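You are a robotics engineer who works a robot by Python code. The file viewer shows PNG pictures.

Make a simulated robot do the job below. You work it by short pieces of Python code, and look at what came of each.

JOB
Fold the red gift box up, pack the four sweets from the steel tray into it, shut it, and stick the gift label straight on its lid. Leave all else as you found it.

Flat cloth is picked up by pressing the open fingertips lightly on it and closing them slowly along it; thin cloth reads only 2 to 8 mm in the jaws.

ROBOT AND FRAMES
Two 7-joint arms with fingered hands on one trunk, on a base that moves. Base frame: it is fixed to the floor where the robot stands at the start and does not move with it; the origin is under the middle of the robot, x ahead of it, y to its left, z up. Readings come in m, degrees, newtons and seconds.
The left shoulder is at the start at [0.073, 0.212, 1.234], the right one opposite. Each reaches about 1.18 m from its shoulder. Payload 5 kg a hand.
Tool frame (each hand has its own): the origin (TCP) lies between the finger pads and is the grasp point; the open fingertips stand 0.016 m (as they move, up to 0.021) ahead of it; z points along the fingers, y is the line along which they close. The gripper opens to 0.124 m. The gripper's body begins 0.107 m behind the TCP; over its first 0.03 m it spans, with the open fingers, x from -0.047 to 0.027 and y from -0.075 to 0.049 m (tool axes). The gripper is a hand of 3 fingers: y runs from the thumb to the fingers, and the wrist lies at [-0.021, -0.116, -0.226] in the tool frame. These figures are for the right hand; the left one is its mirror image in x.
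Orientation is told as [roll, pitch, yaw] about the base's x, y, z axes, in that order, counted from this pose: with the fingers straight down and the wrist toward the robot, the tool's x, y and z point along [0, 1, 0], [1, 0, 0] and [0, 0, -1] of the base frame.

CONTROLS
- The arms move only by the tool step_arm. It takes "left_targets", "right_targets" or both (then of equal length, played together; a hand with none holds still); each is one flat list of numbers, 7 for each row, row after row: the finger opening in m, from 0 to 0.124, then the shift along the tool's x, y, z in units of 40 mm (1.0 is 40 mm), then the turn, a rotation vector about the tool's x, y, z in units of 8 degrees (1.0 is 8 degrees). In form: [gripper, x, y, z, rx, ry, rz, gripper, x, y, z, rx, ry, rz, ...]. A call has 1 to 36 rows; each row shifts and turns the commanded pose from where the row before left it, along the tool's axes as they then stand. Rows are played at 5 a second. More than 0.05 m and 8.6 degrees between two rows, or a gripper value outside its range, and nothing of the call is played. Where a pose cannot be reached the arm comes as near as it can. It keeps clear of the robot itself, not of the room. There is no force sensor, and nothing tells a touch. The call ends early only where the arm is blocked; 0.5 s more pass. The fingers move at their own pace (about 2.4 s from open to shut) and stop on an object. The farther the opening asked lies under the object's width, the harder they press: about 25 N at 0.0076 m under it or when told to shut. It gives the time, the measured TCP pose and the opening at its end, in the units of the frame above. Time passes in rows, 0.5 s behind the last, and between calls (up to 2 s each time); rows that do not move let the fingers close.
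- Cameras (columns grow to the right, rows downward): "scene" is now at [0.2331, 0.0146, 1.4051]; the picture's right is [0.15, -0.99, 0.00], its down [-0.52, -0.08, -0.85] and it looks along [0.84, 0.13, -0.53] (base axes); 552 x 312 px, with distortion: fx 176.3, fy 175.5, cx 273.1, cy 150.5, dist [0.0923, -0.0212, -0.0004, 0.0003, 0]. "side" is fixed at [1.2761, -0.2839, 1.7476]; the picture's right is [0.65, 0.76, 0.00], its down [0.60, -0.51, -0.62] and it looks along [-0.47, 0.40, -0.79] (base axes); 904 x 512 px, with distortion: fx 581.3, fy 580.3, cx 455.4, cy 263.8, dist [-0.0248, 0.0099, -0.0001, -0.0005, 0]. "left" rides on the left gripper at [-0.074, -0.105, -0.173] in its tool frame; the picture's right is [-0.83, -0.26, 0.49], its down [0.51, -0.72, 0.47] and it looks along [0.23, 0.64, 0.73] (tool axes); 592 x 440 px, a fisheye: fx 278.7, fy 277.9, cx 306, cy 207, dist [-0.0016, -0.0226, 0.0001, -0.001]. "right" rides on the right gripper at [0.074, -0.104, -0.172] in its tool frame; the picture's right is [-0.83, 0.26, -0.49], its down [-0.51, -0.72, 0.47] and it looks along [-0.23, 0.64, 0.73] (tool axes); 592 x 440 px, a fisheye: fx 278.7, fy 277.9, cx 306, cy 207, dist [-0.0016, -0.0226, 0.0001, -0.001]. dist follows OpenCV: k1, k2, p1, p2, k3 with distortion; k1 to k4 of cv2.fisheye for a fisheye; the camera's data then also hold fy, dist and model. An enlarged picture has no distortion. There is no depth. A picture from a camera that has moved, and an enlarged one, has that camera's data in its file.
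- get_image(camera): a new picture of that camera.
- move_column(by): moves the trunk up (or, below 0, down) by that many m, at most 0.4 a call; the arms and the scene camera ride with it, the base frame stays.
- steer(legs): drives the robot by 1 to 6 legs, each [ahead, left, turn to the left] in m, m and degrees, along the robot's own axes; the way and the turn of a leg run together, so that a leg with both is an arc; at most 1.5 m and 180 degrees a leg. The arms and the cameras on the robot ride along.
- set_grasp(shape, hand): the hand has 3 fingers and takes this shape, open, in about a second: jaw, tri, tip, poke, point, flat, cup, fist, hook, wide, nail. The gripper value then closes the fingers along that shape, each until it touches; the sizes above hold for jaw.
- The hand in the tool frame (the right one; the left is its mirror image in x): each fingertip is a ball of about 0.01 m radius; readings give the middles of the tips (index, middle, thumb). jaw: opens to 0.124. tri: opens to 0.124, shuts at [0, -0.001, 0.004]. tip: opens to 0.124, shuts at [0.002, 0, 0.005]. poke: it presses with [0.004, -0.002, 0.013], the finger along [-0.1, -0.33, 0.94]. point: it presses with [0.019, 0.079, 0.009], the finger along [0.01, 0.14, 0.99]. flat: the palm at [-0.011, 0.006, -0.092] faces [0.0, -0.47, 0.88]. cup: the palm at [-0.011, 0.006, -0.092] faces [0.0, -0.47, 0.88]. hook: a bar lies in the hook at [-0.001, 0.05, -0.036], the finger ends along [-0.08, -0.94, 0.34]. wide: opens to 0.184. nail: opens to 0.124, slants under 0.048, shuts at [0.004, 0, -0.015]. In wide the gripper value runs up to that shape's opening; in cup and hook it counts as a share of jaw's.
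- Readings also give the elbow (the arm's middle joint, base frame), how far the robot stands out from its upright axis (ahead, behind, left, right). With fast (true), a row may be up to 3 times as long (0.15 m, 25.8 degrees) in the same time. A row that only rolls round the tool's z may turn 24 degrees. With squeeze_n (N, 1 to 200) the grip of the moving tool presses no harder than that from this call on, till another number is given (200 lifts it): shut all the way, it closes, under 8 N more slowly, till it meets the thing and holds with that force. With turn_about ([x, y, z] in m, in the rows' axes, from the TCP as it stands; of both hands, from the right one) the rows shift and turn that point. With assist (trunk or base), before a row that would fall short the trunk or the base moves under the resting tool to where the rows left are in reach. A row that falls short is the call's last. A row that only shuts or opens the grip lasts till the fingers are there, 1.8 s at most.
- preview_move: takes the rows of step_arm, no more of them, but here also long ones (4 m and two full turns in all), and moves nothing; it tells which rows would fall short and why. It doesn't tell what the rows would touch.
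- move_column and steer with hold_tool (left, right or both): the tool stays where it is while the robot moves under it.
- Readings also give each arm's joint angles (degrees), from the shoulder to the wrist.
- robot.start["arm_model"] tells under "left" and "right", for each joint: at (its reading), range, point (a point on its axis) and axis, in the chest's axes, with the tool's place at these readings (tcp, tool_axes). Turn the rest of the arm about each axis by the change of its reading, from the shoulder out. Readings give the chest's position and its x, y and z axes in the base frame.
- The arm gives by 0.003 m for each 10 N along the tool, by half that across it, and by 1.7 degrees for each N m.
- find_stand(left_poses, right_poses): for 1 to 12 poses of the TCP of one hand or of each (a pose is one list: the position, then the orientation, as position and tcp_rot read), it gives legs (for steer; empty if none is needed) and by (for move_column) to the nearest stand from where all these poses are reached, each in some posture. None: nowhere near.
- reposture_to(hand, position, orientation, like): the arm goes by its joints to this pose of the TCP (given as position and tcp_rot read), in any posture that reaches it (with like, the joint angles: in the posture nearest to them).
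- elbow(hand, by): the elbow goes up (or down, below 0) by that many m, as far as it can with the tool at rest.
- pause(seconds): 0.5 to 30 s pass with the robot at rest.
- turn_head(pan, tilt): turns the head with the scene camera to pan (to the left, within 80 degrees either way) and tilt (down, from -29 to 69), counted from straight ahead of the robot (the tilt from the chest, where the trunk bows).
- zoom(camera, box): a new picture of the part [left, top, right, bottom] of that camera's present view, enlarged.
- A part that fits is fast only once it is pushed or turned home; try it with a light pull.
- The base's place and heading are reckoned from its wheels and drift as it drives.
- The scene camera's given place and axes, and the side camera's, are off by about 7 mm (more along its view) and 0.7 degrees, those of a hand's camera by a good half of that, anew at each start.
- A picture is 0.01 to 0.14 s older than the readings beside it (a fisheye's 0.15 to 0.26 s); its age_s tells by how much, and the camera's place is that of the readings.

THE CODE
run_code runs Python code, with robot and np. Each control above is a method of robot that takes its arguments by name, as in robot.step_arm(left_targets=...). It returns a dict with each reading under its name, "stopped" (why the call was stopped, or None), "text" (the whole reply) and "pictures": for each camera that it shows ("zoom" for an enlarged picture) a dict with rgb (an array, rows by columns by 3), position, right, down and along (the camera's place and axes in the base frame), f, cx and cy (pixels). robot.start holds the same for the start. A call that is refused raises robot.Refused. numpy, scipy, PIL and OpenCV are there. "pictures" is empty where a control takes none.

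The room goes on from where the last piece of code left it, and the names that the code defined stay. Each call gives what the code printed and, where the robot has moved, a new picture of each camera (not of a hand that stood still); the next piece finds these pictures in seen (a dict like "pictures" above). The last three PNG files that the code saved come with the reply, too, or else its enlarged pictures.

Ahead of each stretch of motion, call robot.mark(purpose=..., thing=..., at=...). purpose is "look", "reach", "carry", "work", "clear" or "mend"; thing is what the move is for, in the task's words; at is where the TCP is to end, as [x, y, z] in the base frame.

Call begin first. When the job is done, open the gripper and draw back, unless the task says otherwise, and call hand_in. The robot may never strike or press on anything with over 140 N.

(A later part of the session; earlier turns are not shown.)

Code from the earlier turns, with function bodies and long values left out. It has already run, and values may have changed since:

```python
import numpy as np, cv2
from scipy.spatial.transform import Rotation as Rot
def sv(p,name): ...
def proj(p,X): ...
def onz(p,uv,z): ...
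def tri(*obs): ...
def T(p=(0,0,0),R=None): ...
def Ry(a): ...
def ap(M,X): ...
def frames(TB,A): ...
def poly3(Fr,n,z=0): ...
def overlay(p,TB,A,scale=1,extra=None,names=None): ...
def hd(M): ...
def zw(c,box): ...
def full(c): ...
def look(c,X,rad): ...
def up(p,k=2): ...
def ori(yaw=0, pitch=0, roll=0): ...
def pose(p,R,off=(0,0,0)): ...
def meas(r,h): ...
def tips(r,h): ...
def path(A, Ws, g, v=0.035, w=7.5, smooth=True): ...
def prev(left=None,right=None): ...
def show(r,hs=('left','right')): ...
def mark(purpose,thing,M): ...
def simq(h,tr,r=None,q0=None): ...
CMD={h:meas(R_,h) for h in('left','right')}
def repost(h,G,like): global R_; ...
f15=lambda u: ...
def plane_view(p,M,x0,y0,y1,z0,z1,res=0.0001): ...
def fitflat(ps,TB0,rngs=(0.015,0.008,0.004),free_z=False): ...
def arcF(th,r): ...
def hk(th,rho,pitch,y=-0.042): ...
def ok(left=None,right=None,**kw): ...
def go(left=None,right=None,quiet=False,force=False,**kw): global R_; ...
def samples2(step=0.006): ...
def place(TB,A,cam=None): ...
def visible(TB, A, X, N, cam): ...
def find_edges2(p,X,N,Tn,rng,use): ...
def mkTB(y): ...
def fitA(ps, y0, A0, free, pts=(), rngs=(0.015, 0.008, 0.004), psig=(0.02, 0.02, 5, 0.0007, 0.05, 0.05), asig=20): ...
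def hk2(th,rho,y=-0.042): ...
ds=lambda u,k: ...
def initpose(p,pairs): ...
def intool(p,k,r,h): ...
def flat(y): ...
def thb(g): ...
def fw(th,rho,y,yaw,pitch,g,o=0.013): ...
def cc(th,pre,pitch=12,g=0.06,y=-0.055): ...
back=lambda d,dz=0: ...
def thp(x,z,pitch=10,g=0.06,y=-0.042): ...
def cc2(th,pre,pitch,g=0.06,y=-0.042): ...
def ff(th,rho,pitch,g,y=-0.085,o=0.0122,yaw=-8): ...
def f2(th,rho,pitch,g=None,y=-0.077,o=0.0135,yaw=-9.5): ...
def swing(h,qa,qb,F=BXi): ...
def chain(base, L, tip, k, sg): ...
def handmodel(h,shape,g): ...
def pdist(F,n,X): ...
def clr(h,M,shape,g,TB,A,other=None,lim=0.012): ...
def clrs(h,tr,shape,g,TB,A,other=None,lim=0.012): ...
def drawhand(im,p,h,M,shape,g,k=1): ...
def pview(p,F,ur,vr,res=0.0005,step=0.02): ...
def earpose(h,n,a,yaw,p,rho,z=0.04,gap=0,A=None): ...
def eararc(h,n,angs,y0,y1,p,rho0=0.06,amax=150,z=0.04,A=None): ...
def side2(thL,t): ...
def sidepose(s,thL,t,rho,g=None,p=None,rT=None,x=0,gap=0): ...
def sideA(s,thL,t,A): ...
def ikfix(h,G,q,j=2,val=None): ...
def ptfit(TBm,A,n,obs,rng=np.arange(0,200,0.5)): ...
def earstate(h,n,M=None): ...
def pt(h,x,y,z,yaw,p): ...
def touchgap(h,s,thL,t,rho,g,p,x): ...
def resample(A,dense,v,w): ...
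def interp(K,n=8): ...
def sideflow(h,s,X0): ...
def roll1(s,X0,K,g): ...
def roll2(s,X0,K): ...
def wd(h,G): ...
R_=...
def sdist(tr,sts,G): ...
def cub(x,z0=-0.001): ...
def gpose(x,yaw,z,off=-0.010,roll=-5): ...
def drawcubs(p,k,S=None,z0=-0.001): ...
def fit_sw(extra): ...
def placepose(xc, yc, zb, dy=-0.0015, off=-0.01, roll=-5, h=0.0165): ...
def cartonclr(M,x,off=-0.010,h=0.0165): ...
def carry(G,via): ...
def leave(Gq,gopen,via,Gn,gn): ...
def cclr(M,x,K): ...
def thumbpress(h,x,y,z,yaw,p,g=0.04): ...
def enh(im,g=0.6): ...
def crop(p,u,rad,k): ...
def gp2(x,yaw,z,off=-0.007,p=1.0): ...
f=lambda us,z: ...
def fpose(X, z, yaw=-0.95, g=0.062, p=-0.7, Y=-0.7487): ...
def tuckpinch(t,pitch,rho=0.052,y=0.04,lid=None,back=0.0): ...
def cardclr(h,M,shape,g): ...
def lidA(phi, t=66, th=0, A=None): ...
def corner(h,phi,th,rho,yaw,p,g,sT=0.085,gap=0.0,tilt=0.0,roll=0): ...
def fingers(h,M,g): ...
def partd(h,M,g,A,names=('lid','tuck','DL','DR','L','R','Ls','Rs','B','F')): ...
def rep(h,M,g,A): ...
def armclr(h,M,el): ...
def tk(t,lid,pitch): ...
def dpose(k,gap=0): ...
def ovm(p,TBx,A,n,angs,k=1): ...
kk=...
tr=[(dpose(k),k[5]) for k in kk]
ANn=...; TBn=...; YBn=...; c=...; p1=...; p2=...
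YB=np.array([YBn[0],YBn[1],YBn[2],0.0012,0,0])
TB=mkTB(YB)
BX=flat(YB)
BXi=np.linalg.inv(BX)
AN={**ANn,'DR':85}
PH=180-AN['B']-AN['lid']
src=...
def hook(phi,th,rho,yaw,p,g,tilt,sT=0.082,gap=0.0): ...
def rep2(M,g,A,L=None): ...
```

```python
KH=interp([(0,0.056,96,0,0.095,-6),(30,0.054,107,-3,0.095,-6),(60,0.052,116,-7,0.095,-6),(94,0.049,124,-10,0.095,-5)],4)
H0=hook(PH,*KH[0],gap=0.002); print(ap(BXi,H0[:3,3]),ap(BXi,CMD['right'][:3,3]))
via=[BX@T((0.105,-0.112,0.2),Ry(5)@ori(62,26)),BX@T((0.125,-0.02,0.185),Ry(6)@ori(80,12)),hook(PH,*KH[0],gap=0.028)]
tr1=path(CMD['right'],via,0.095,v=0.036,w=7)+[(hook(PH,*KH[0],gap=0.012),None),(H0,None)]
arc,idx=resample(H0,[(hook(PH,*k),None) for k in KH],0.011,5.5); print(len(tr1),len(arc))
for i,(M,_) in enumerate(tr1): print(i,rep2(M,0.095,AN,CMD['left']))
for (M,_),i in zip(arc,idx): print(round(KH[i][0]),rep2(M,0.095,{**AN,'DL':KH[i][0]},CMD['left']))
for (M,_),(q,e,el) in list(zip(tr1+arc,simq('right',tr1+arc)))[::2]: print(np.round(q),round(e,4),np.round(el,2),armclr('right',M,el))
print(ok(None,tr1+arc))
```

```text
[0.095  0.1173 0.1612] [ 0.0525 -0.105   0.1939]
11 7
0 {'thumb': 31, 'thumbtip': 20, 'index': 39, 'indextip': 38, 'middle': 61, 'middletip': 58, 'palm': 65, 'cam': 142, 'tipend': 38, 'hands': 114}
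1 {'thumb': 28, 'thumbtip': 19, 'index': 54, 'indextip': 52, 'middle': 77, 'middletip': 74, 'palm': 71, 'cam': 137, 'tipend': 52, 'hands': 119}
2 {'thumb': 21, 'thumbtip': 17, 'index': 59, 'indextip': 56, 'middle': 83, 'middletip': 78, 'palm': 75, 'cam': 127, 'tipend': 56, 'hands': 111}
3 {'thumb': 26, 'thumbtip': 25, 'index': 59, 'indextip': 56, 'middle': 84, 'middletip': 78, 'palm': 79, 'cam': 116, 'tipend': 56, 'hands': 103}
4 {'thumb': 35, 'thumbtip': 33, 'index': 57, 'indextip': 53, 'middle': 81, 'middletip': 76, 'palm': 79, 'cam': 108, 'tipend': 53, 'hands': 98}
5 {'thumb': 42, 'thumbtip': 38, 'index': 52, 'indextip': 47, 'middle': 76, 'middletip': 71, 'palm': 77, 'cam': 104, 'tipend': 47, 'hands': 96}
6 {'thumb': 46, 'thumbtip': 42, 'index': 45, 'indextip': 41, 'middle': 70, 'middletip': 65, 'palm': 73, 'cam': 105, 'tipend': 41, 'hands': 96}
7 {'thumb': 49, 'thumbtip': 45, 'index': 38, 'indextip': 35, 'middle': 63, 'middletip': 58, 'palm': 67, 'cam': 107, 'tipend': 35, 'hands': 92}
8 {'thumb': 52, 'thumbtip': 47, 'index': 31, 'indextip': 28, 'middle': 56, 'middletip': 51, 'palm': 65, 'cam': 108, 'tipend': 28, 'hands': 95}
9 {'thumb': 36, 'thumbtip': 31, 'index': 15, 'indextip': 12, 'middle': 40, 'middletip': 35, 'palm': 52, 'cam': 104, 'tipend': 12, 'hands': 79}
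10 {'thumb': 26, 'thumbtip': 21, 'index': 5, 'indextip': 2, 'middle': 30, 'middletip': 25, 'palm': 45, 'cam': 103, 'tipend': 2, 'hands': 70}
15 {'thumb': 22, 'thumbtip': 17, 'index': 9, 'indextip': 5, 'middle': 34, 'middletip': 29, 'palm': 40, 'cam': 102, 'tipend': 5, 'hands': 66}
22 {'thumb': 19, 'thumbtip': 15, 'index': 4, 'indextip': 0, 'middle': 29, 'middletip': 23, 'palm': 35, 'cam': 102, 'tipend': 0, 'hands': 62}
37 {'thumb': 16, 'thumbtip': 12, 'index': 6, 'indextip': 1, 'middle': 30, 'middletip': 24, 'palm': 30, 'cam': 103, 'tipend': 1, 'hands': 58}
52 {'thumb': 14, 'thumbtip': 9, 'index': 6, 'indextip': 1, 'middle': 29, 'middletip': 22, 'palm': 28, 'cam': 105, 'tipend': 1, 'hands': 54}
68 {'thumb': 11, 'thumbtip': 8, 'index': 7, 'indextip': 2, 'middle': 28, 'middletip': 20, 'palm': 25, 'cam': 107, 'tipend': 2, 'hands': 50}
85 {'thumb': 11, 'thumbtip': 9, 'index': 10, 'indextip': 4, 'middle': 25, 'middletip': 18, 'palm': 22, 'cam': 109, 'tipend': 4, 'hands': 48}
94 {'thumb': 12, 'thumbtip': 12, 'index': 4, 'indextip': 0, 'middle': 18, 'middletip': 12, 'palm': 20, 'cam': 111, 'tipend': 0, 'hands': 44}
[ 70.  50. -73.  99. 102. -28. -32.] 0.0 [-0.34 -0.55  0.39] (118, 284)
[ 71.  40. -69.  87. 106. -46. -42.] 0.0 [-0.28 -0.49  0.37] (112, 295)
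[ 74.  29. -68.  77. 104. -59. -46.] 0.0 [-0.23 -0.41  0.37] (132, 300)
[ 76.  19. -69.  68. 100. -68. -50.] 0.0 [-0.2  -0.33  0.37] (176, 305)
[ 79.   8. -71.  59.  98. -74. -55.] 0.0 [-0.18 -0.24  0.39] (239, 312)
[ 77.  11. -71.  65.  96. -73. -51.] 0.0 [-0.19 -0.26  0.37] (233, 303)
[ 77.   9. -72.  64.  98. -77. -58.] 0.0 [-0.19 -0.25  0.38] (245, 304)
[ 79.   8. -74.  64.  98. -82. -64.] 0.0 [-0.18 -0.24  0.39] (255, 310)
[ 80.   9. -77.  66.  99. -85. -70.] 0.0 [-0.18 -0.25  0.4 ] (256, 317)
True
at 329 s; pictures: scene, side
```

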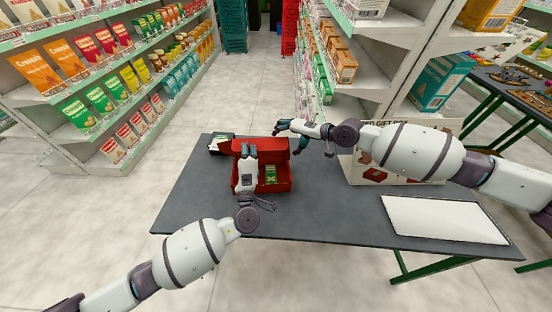

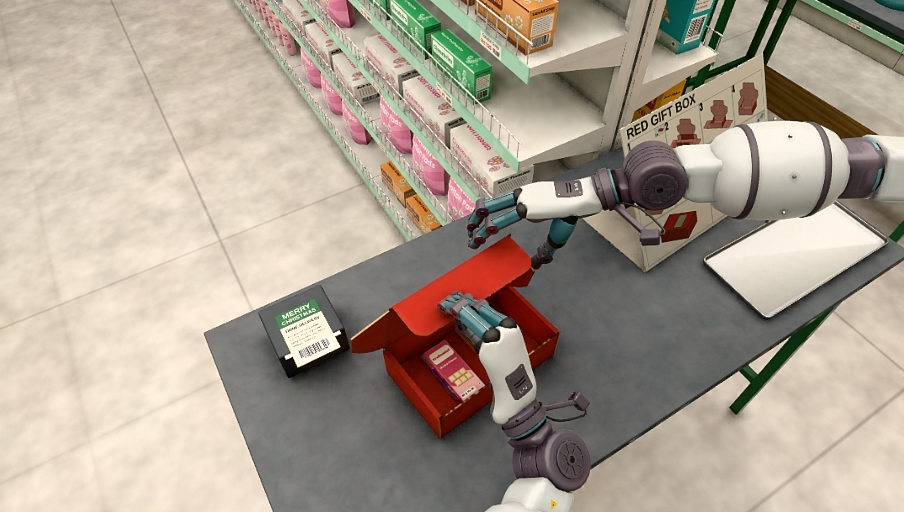

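```python
mark('work','left dust flap of the gift box',arc[-1][0]); r=go(None,tr1+arc)
pl=full('left'); pr=full('right'); pc=look('scene',(-0.05,0.04,0.1),0.22); ps=look('side',(-0.05,0.04,0.1),0.25)
YBn,ANn=fitA([pl,pr,ps,pc],YB,{**AN,'DL':90},['B','lid','tuck','DL'],rngs=(0.012,0.008,0.005),psig=(0.02,0.02,6,0.002,1,0.5),asig=6)
TBn=mkTB(YBn)
sv(overlay(pl,TBn,ANn,2,names=['tuck','lid','DL','DR','F']),'z1.png');sv(overlay(ps,TBn,ANn,1,names=['tuck','lid','DL','DR','F']),'z2.png'); sv(overlay(pr,TBn,ANn,2,names=['tuck','lid','DL','DR','F']),'z3.png')
print('index in flap',ap(np.linalg.inv(frames(TBn,ANn)['DL']),tips(r,'right')[0]))
```

```text
right tcp [0.0134 0.1343 0.1573] err mm [ 0.2 -0.9 -0.7] rot err [ 0.1  0.2 -0.2] w 0.0944 q [83.4, 10.1, -82.9, 66.0, 104.0, -82.2, -73.2] elbow [-0.18 -0.26  0.42]
    tips(tool) [[0.008, 0.0585, 0.0061], [-0.0157, 0.057, 0.0049], [0.0006, -0.0585, 0.0037]] W [[-0.0288, 0.1741, 0.1447], [-0.0093, 0.1876, 0.1443], [0.0491, 0.0879, 0.1608]]
pose [-0.0358  0.0467  4.8249  0.002   0.4998 -0.0128] n [67, 156, 216, 244] med 0.61 {'B': (85.7, 0.4), 'lid': (15.9, 0.5), 'tuck': (83.3, 0.7), 'DL': (91.5, 0.7)}
index in flap [ 0.0508 -0.0813 -0.0113]
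at 333 s; pictures: scene, right, side, z1.png, z2.png, z3.png
```

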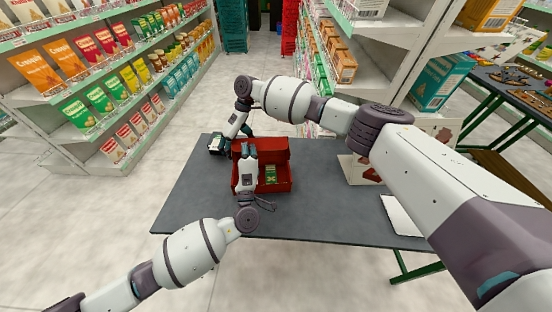

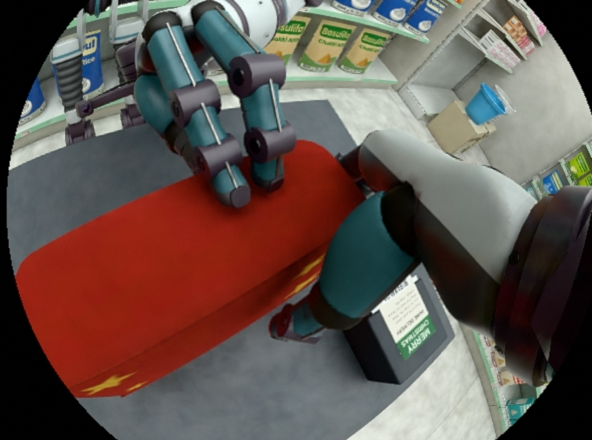

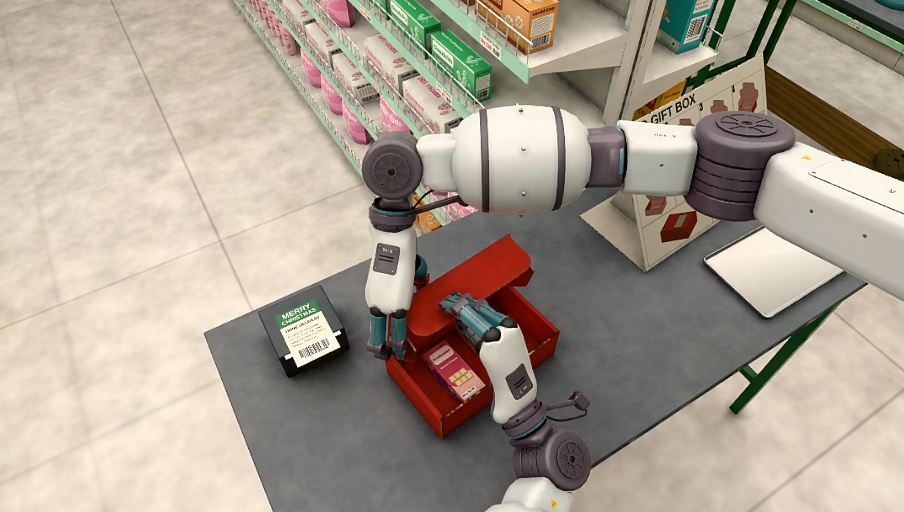

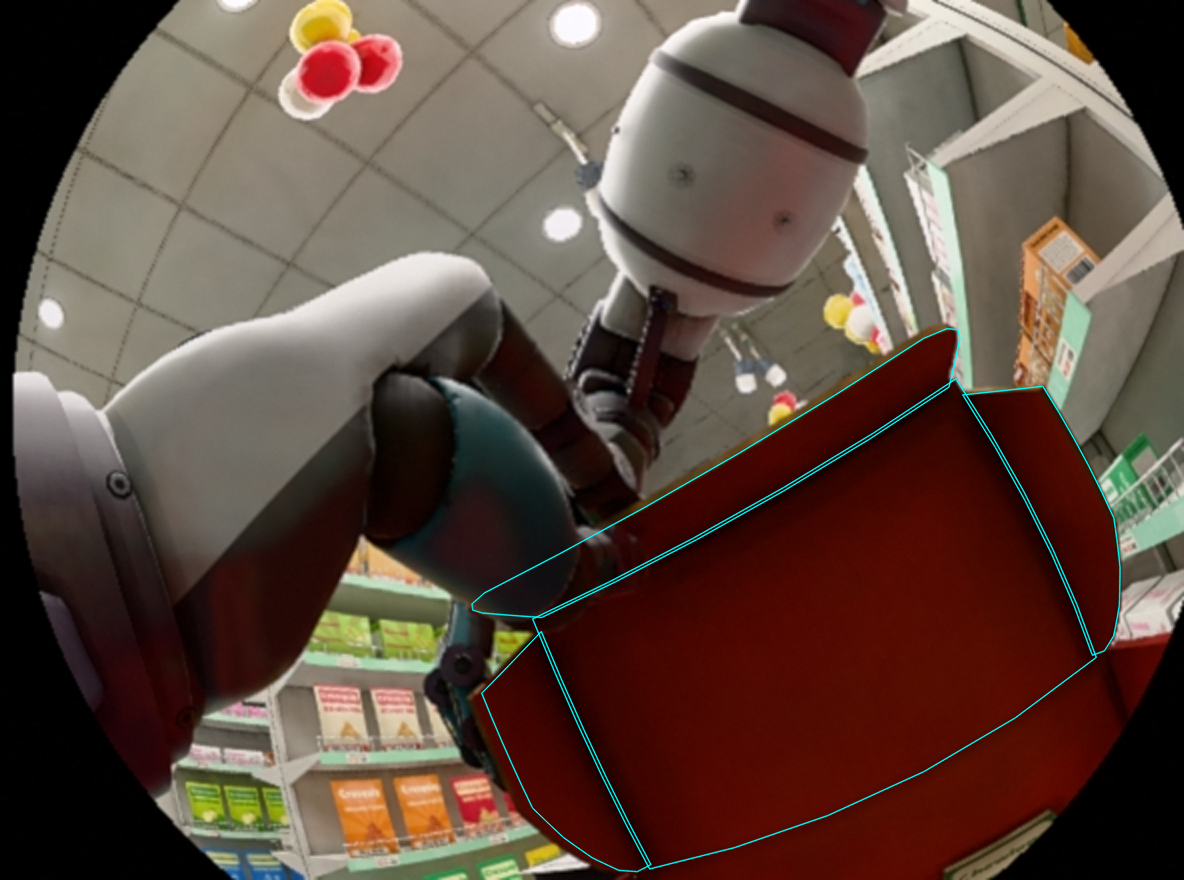

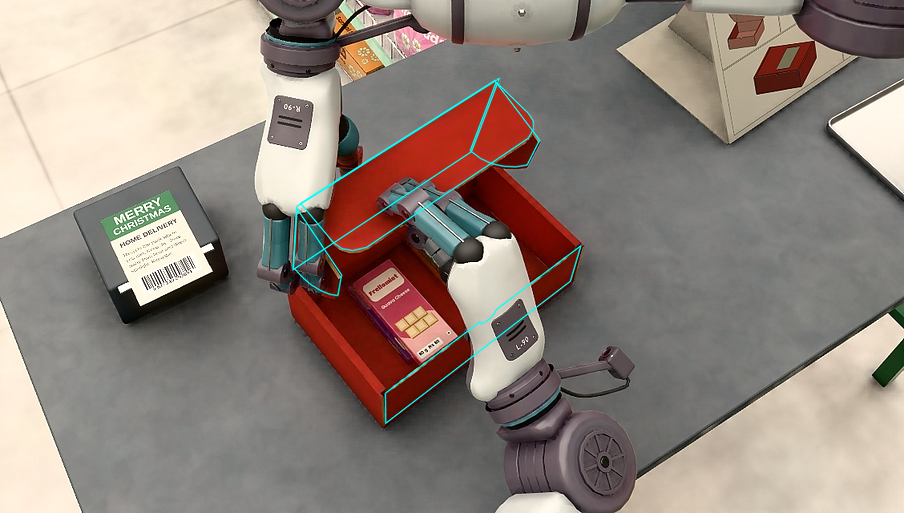

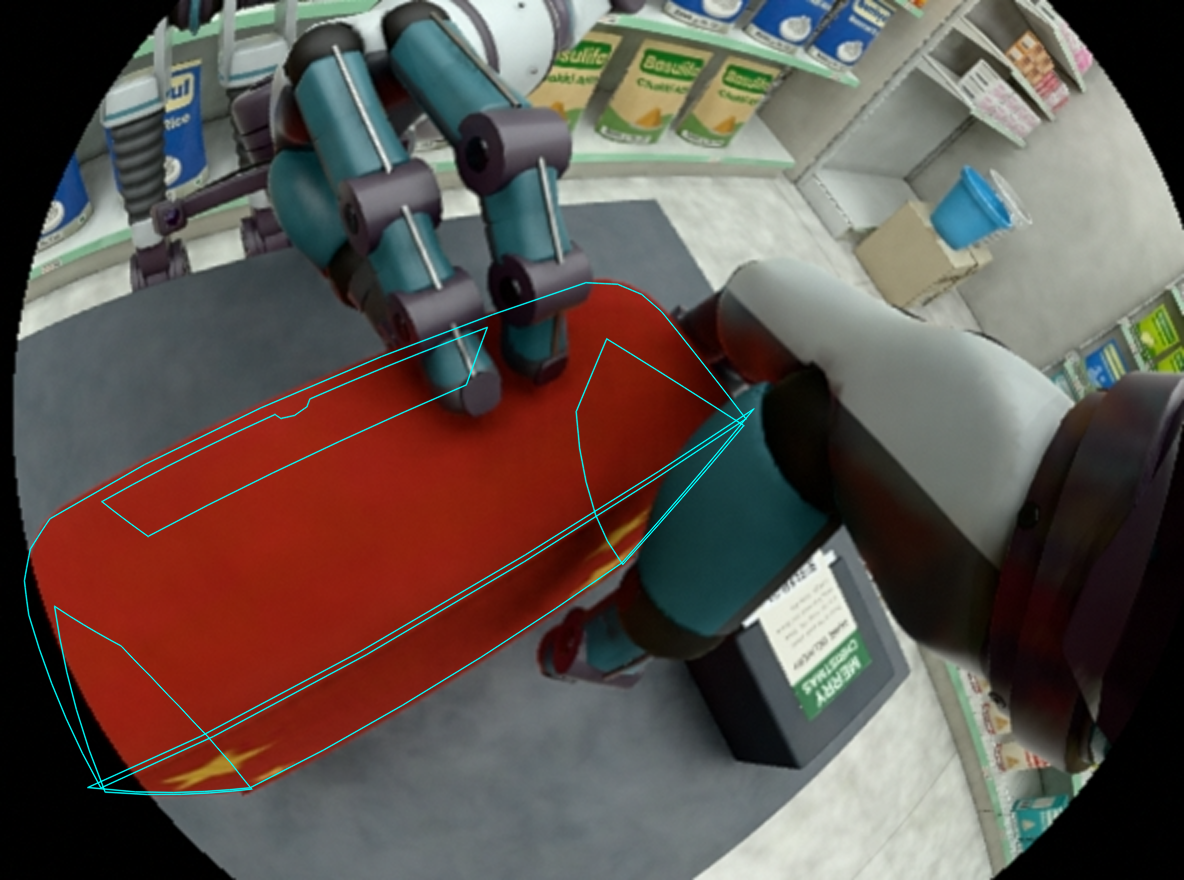

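```python
LABV={'right':look('right',(0.22,0.25,0.07),0.11),'side':look('side',(0.22,0.25,0.07),0.10),'scene':look('scene',(0.22,0.25,0.07),0.10)}
sv(LABV['right'],'z1.png'); sv(LABV['side'],'z2.png')
YB=np.array([YBn[0],YBn[1],YBn[2],0.0015,0,0]); TB=mkTB(YB); BX=flat(YB); BXi=np.linalg.inv(BX); AN={**ANn,'B':86.0,'lid':ANn['lid']+ANn['B']-86.0-0.5,'DL':90}; PH=180-AN['B']-AN['lid']; print(PH)
tp=tips(R_,'left'); pin=(tp[:2].mean(0)+tp[2])/2; pinL=ap(np.linalg.inv(frames(TB,AN)['tuck']),pin); off=ap(np.linalg.inv(meas(R_,'left')),pin); print(pinL,off)
L0=CMD['left'].copy(); Rr0=CMD['right'].copy(); axY=BX[:3,1]; pinC=ap(L0,off)
ioff=np.array([0.008,0.0585,0.0061]); iC=ap(Rr0,ioff); iL=ap(np.linalg.inv(frames(TB,AN)['lid']),iC); print(iL)
def lidB(phi,t): return {**AN,'lid':180-phi-AN['B'],'tuck':t}
def Lp(phi,t,dp,dz=0): return pose(pinC+ap(frames(TB,lidB(phi,t))['tuck'],pinL)-ap(frames(TB,AN)['tuck'],pinL)+[0,0,dz],Rot.from_rotvec(-np.radians(dp)*axY).as_matrix()@L0[:3,:3],off)
def Rp(phi,dt): return pose(ap(frames(TB,lidB(phi,80))['lid'],iL),Rot.from_rotvec(-np.radians(dt)*axY).as_matrix()@Rr0[:3,:3],ioff)
KC=interp([(PH,AN['tuck'],0,0,0),(66,80,2,0.0005,7),(55,76,3.5,0.001,13),(44,72,5,0.0015,19)],3)[1:]
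trl=[(Lp(k[0],k[1],k[2],k[3]),None) for k in KC]; trr=[(Rp(k[0],k[4]),None) for k in KC]
sq=simq('left',trl); 
for k,(L,_),(M,_),(q,e,el) in zip(KC,trl,trr,sq):
    A=lidB(k[0],k[1]); print(np.round(k[:2]),np.round(L[:3,3],3),{a:b for a,b in clr('left',L,'jaw',0.002,TB,A,lim=0.03).items() if 'tuck' not in a},np.round(q),np.round(el,2),armclr('left',L,el)[1],rep2(M,0.095,A,L))
print(ok(trl,trr))
```

```text
78.85492955737739
[0.0527 0.0409 0.0013] [ 0.0023 -0.0028  0.0041]
[0.0814 0.127  0.049 ]
[74. 82.] [-0.052  0.086  0.211] {} [ 22.  34. -57. 113. -96. -67. 105.] [-0.54  0.45  0.15] 50 {'thumb': 14, 'thumbtip': 11, 'index': 3, 'indextip': -3, 'middle': 16, 'middletip': 11, 'palm': 19, 'cam': 109, 'tipend': -3, 'hands': 45}
[70. 81.] [-0.062  0.085  0.205] {} [ 21.  34. -57. 112. -98. -68. 106.] [-0.55  0.45  0.15] 43 {'thumb': 16, 'thumbtip': 11, 'index': 3, 'indextip': -3, 'middle': 15, 'middletip': 11, 'palm': 18, 'cam': 108, 'tipend': -3, 'hands': 46}
[66. 80.] [-0.071  0.084  0.198] {} [  20.   34.  -57.  112. -100.  -69.  107.] [-0.55  0.45  0.14] 36 {'thumb': 17, 'thumbtip': 10, 'index': 3, 'indextip': -3, 'middle': 15, 'middletip': 11, 'palm': 16, 'cam': 107, 'tipend': -3, 'hands': 47}
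[62. 79.] [-0.079  0.083  0.192] {} [  19.   34.  -58.  112. -101.  -70.  107.] [-0.56  0.45  0.14] 30 {'thumb': 17, 'thumbtip': 10, 'index': 3, 'indextip': -3, 'middle': 14, 'middletip': 11, 'palm': 16, 'cam': 107, 'tipend': -3, 'hands': 48}
[59. 77.] [-0.086  0.083  0.185] {} [  19.   34.  -58.  111. -103.  -71.  108.] [-0.56  0.45  0.14] 22 {'thumb': 18, 'thumbtip': 10, 'index': 3, 'indextip': -3, 'middle': 14, 'middletip': 11, 'palm': 15, 'cam': 106, 'tipend': -3, 'hands': 48}
[55. 76.] [-0.093  0.082  0.178] {'table/wrist': 27} [  18.   34.  -59.  110. -104.  -72.  109.] [-0.56  0.45  0.14] 13 {'thumb': 18, 'thumbtip': 10, 'index': 3, 'indextip': -3, 'middle': 14, 'middletip': 11, 'palm': 15, 'cam': 106, 'tipend': -3, 'hands': 49}
[51. 75.] [-0.1    0.082  0.171] {'table/wrist': 22} [  18.   34.  -59.  110. -105.  -73.  110.] [-0.57  0.45  0.14] 3 {'thumb': 19, 'thumbtip': 9, 'index': 3, 'indextip': -3, 'middle': 14, 'middletip': 11, 'palm': 14, 'cam': 105, 'tipend': -3, 'hands': 50}
[48. 73.] [-0.106  0.081  0.163] {'table/wrist': 17} [  17.   34.  -60.  109. -107.  -74.  111.] [-0.57  0.45  0.14] -7 {'thumb': 19, 'thumbtip': 9, 'index': 3, 'indextip': -3, 'middle': 15, 'middletip': 11, 'palm': 13, 'cam': 105, 'tipend': -3, 'hands': 51}
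[44. 72.] [-0.112  0.081  0.154] {'table/cam': 27, 'table/wrist': 13} [  17.   34.  -61.  108. -108.  -75.  112.] [-0.57  0.45  0.14] -17 {'thumb': 19, 'thumbtip': 9, 'index': 3, 'indextip': -3, 'middle': 15, 'middletip': 11, 'palm': 13, 'cam': 105, 'tipend': -3, 'hands': 53}
True
at 333 s; pictures: scene, side, z1.png, z2.png
```

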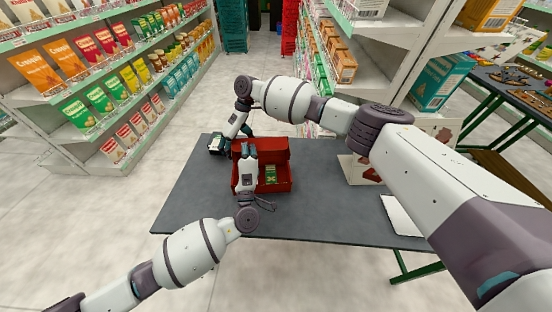

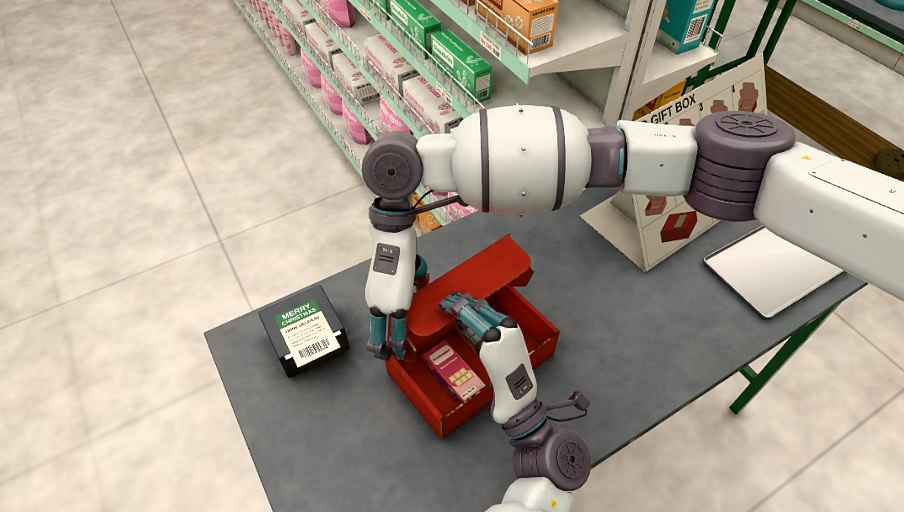

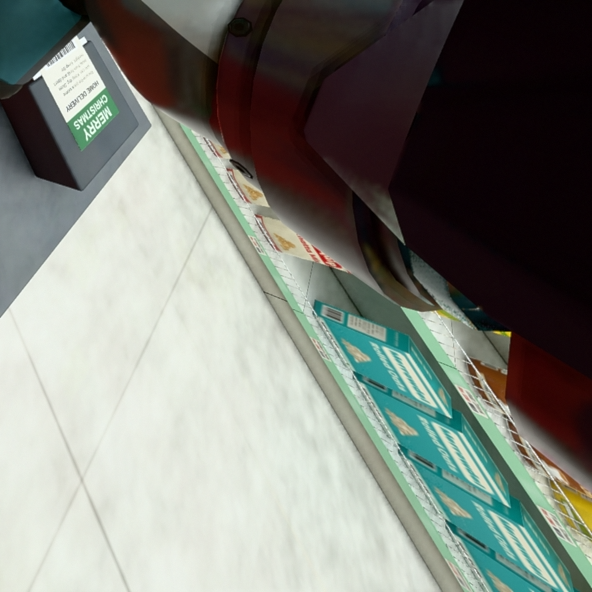

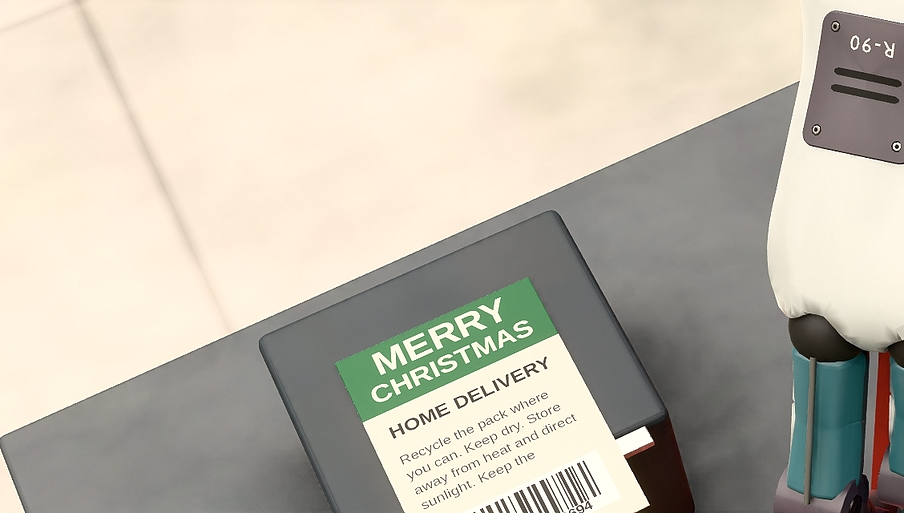

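```python
LABV={'right':zw('right',[325,245,475,395]),'side':zw('side',[225,280,395,380]),'scene':zw('scene',[185,120,255,160])}
sv(LABV['right'],'z1.png'); sv(LABV['side'],'z2.png'); sv(LABV['scene'],'z3.png')
```

```text
at 333 s; pictures: z1.png, z2.png, z3.png
```

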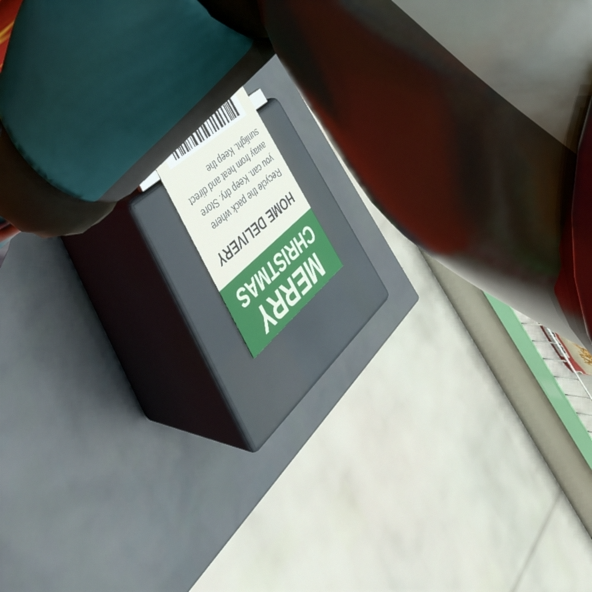

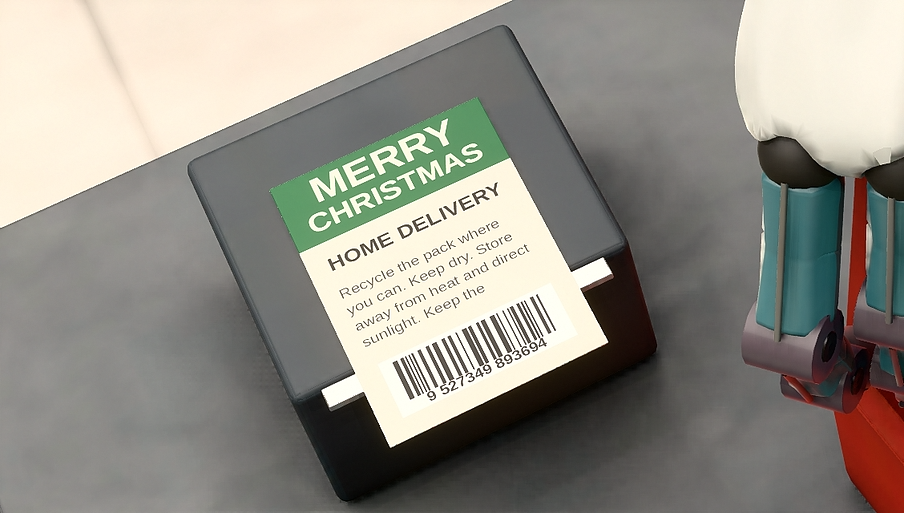

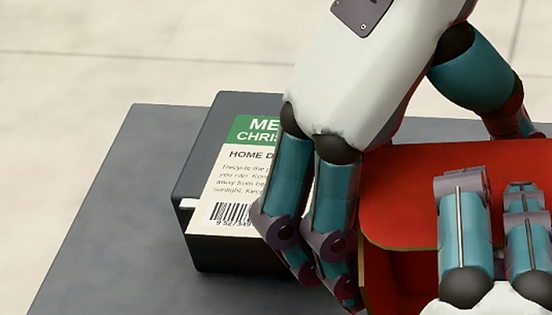

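```python
pR,pS=LABV['right'],LABV['side']
for n,a,b in [('top left',(342,265),(270,188)),('top right',(254,358),(477,97)),('band left',(311,208),(300,251)),('band right',(220,292),(512,158)),('bar left front',(260,89),(329,406)),('bar right',(143,189),(613,274))]:
    print(n,tri((pR,a),(pS,b)))
zl=tri((pR,(342,265)),(pS,(270,188)))[0][2]
print(onz(pS,[(270,188),(477,97),(607,343),(390,447),(192,167),(503,27),(626,247),(297,398)],zl))
KC=interp([(PH,AN['tuck'],0,0,0),(66,79.5,0,0.0005,7),(55,75,0,0.001,13),(44,70.5,0,0.0015,19)],3)[1:]
trl=[(Lp(k[0],k[1],k[2],k[3]),None) for k in KC]; trr=[(Rp(k[0],k[4]),None) for k in KC]
k=KC[-1]; print(clr('left',trl[-1][0],'jaw',0.002,TB,lidB(k[0],k[1]),lim=0.05))
if ok(trl,trr):
    mark('work','lid of the gift box',trl[-1][0]); r=go(trl,trr)
    pl=full('left'); pr=full('right'); pc=look('scene',(-0.05,0.04,0.08),0.2); ps=look('side',(-0.05,0.04,0.08),0.2)
    YBn,ANn=fitA([pl,pr,ps,pc],YB,lidB(k[0],k[1]),['B','lid','tuck'],rngs=(0.012,0.008,0.005),psig=(0.02,0.02,6,0.002,1,0.5),asig=6)
    TBn=mkTB(YBn)
    sv(overlay(pl,TBn,ANn,2,names=['tuck','lid','DL','DR','F']),'z1.png');sv(overlay(ps,TBn,ANn,1,names=['tuck','lid','F']),'z2.png'); sv(overlay(pr,TBn,ANn,2,names=['tuck','lid']),'z3.png')
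```

```text
top left (array([0.1988, 0.3061, 0.0718]), np.float64(0.0001372849186893823))
top right (array([0.1941, 0.2309, 0.0722]), np.float64(0.00028222788781850905))
band left (array([0.1695, 0.3077, 0.0723]), np.float64(0.00014746846289565948))
band right (array([0.1644, 0.2321, 0.0727]), np.float64(0.000840742115913765))
bar left front (array([0.1108, 0.3236, 0.0703]), np.float64(0.0003120327386935237))
bar right (array([0.1089, 0.2245, 0.0685]), np.float64(0.0035326057992530937))
[[0.1989 0.3061 0.0718]
 [0.194  0.2308 0.0718]
 [0.0802 0.2379 0.0718]
 [0.0847 0.3133 0.0718]
 [0.2219 0.325  0.0718]
 [0.2166 0.21   0.0718]
 [0.1099 0.2157 0.0718]
 [0.118  0.331  0.0718]]
{'lid/index': 48, 'lid/indextip': 34, 'lid/middle': 48, 'lid/middletip': 34, 'lid/thumbtip': 46, 'tuck/index': 15, 'tuck/indextip': -4, 'tuck/middle': 17, 'tuck/middletip': -4, 'tuck/thumb': 6, 'tuck/thumbtip': -3, 'table/cam': 45, 'table/wrist': 35}
left tcp [-0.1127  0.0798  0.1581] err mm [ 0.1 -0.7  2.1] rot err [ 0.1 -0.8 -0.3] w 0.0001 q [16.4, 34.1, -60.1, 111.0, -103.2, -72.4, 108.3] elbow [-0.58  0.45  0.14]
    tips(tool) [[-0.0073, 0.0059, 0.0046], [0.0164, 0.0075, 0.0051], [0.0007, -0.0135, 0.0024]] W [[-0.1069, 0.073, 0.1635], [-0.1084, 0.0966, 0.1651], [-0.1116, 0.0807, 0.1444]]
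right tcp [-0.0223  0.1313  0.119 ] err mm [-1.  -1.  -1.3] rot err [0. 0. 0.] w 0.0946 q [82.4, 18.5, -88.8, 88.8, 84.9, -65.7, -61.8] elbow [-0.19 -0.32  0.41]
    tips(tool) [[0.0084, 0.0566, 0.004], [-0.0157, 0.057, 0.0049], [0.0006, -0.0585, 0.0037]] W [[-0.0584, 0.1699, 0.0967], [-0.0399, 0.1849, 0.1006], [0.0106, 0.0848, 0.1328]]
pose [-0.0229  0.0467  3.3695  0.0022 -0.7198  0.1811] n [104, 130, 196, 210] med 0.73 {'B': (87.0, 0.3), 'lid': (53.2, 0.5), 'tuck': (59.6, 1.2)}
at 336 s; pictures: scene, right, left, side, z1.png, z2.png, z3.png
```

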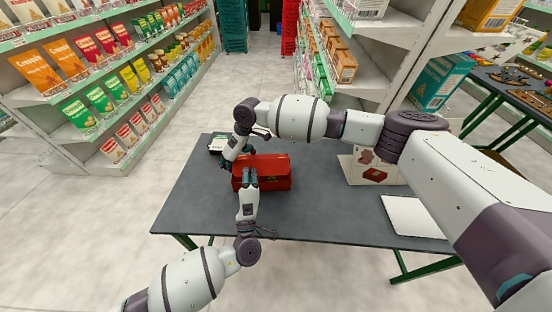

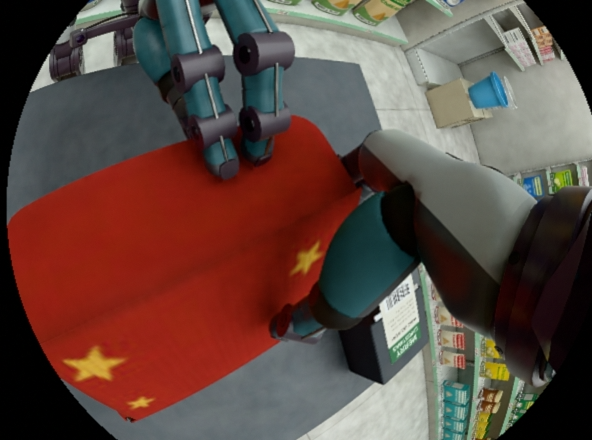

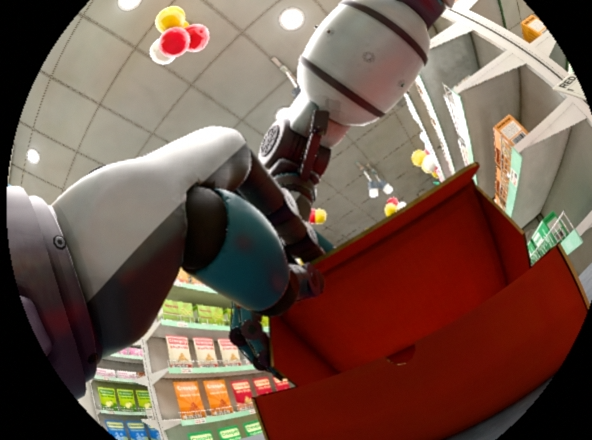

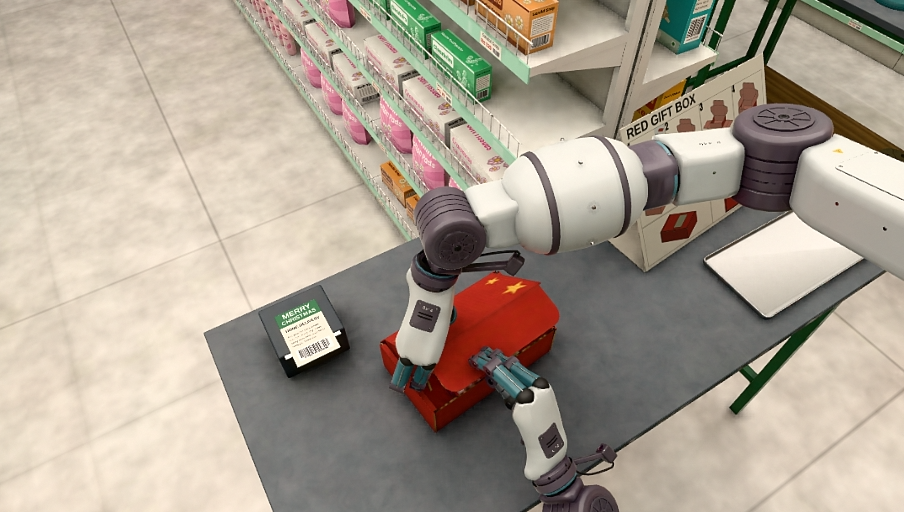

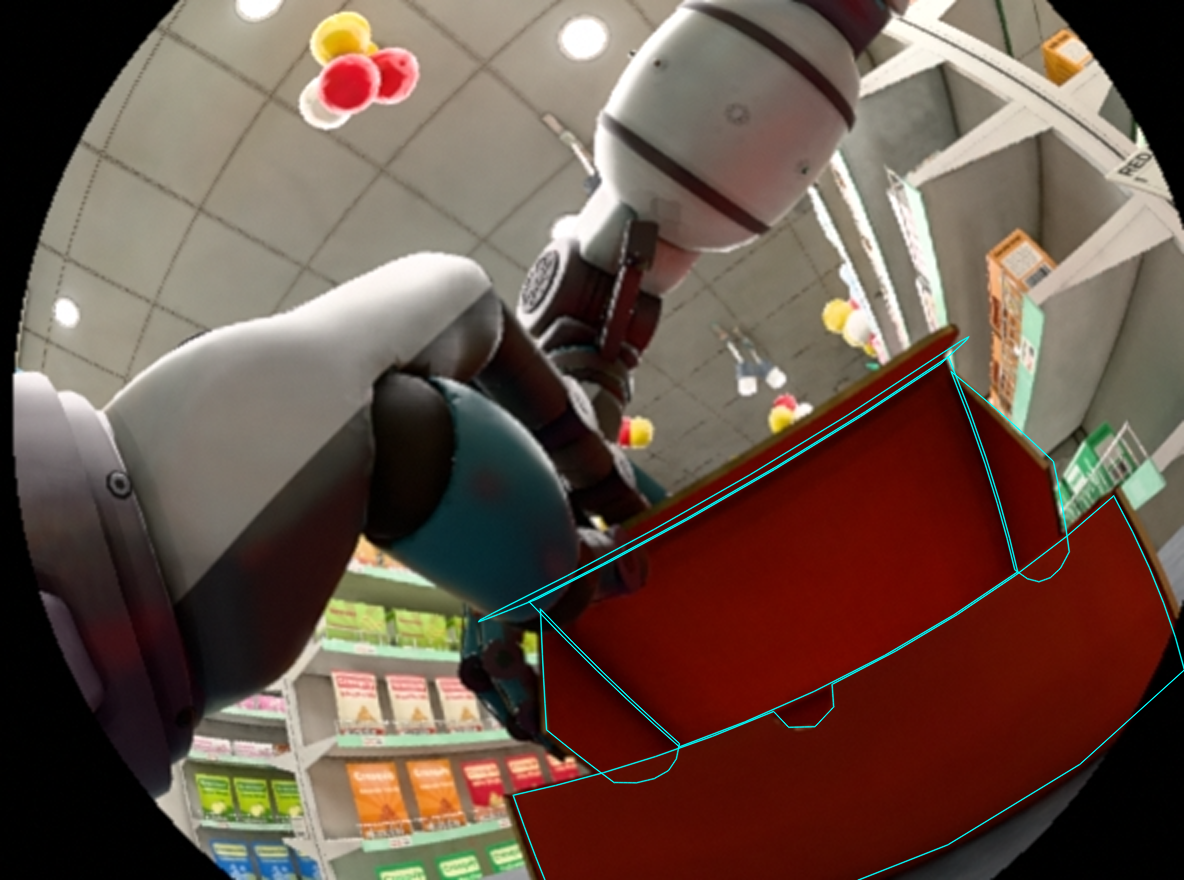

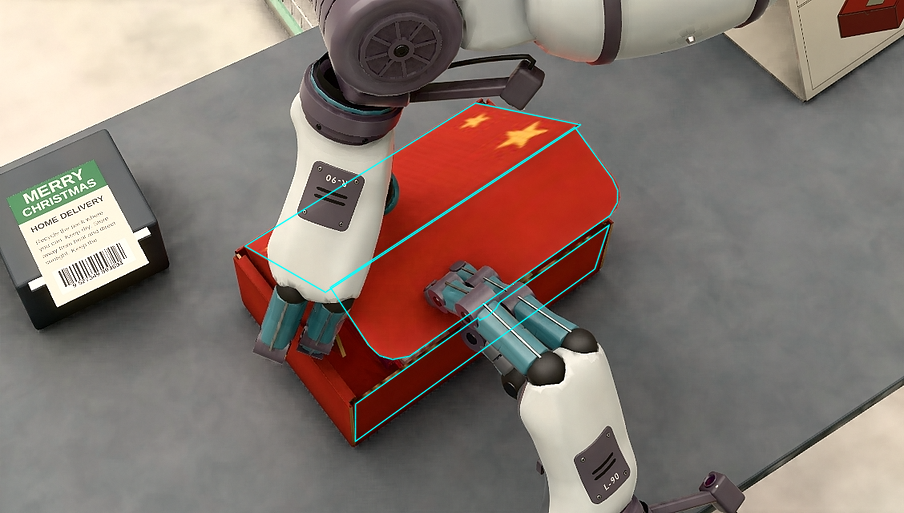

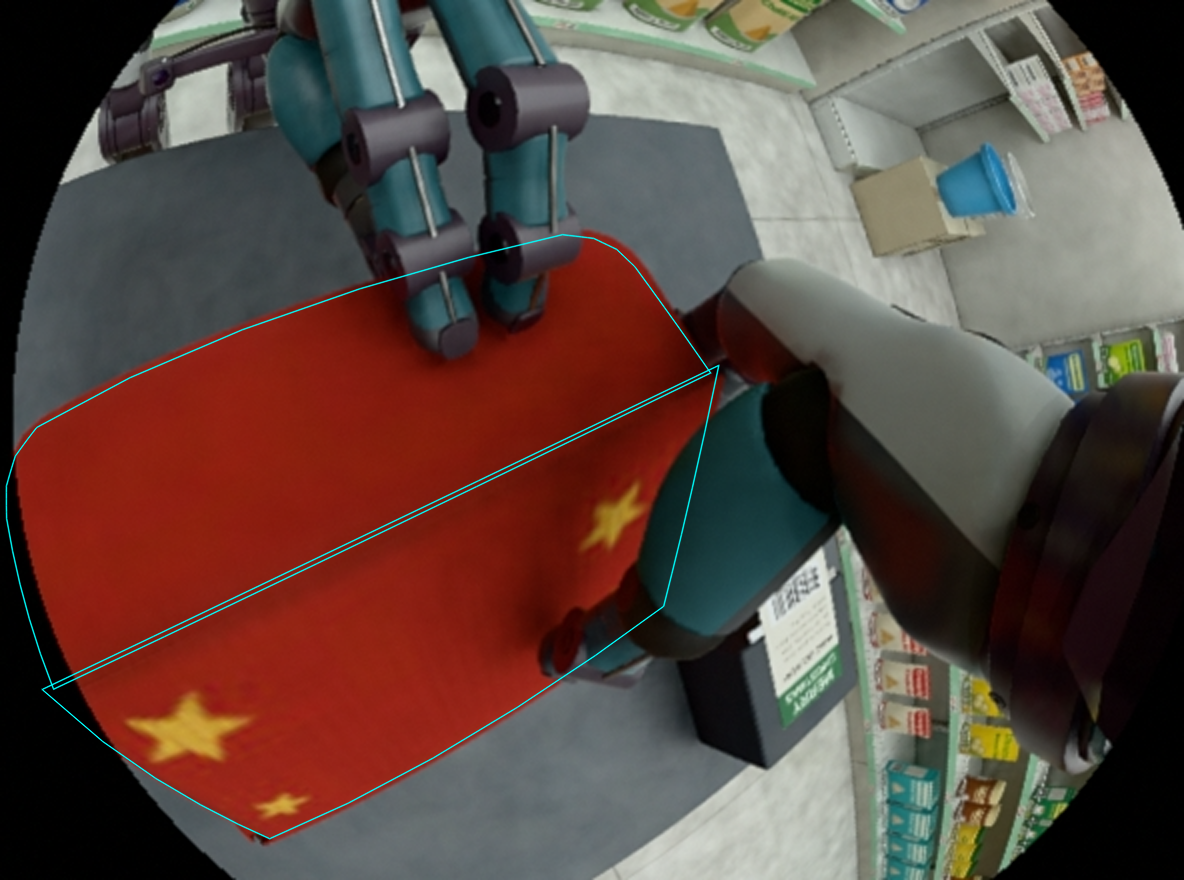

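```python
BXn=flat(YBn)
p1=look('side',ap(BXn,(-0.01,0.12,0.08)),0.06); p2=look('scene',ap(BXn,(-0.02,-0.11,0.09)),0.06); p3=look('left',ap(BXn,(-0.01,-0.115,0.09)),0.06)
gam=lambda p,k=1:(255*(up(p,k)/255.)**0.6).astype(np.uint8)
sv(gam(p1),'z1.png'); sv(gam(p2,2),'z2.png'); sv(gam(p3),'z3.png')
```

```text
at 336 s; pictures: z1.png, z2.png, z3.png
```

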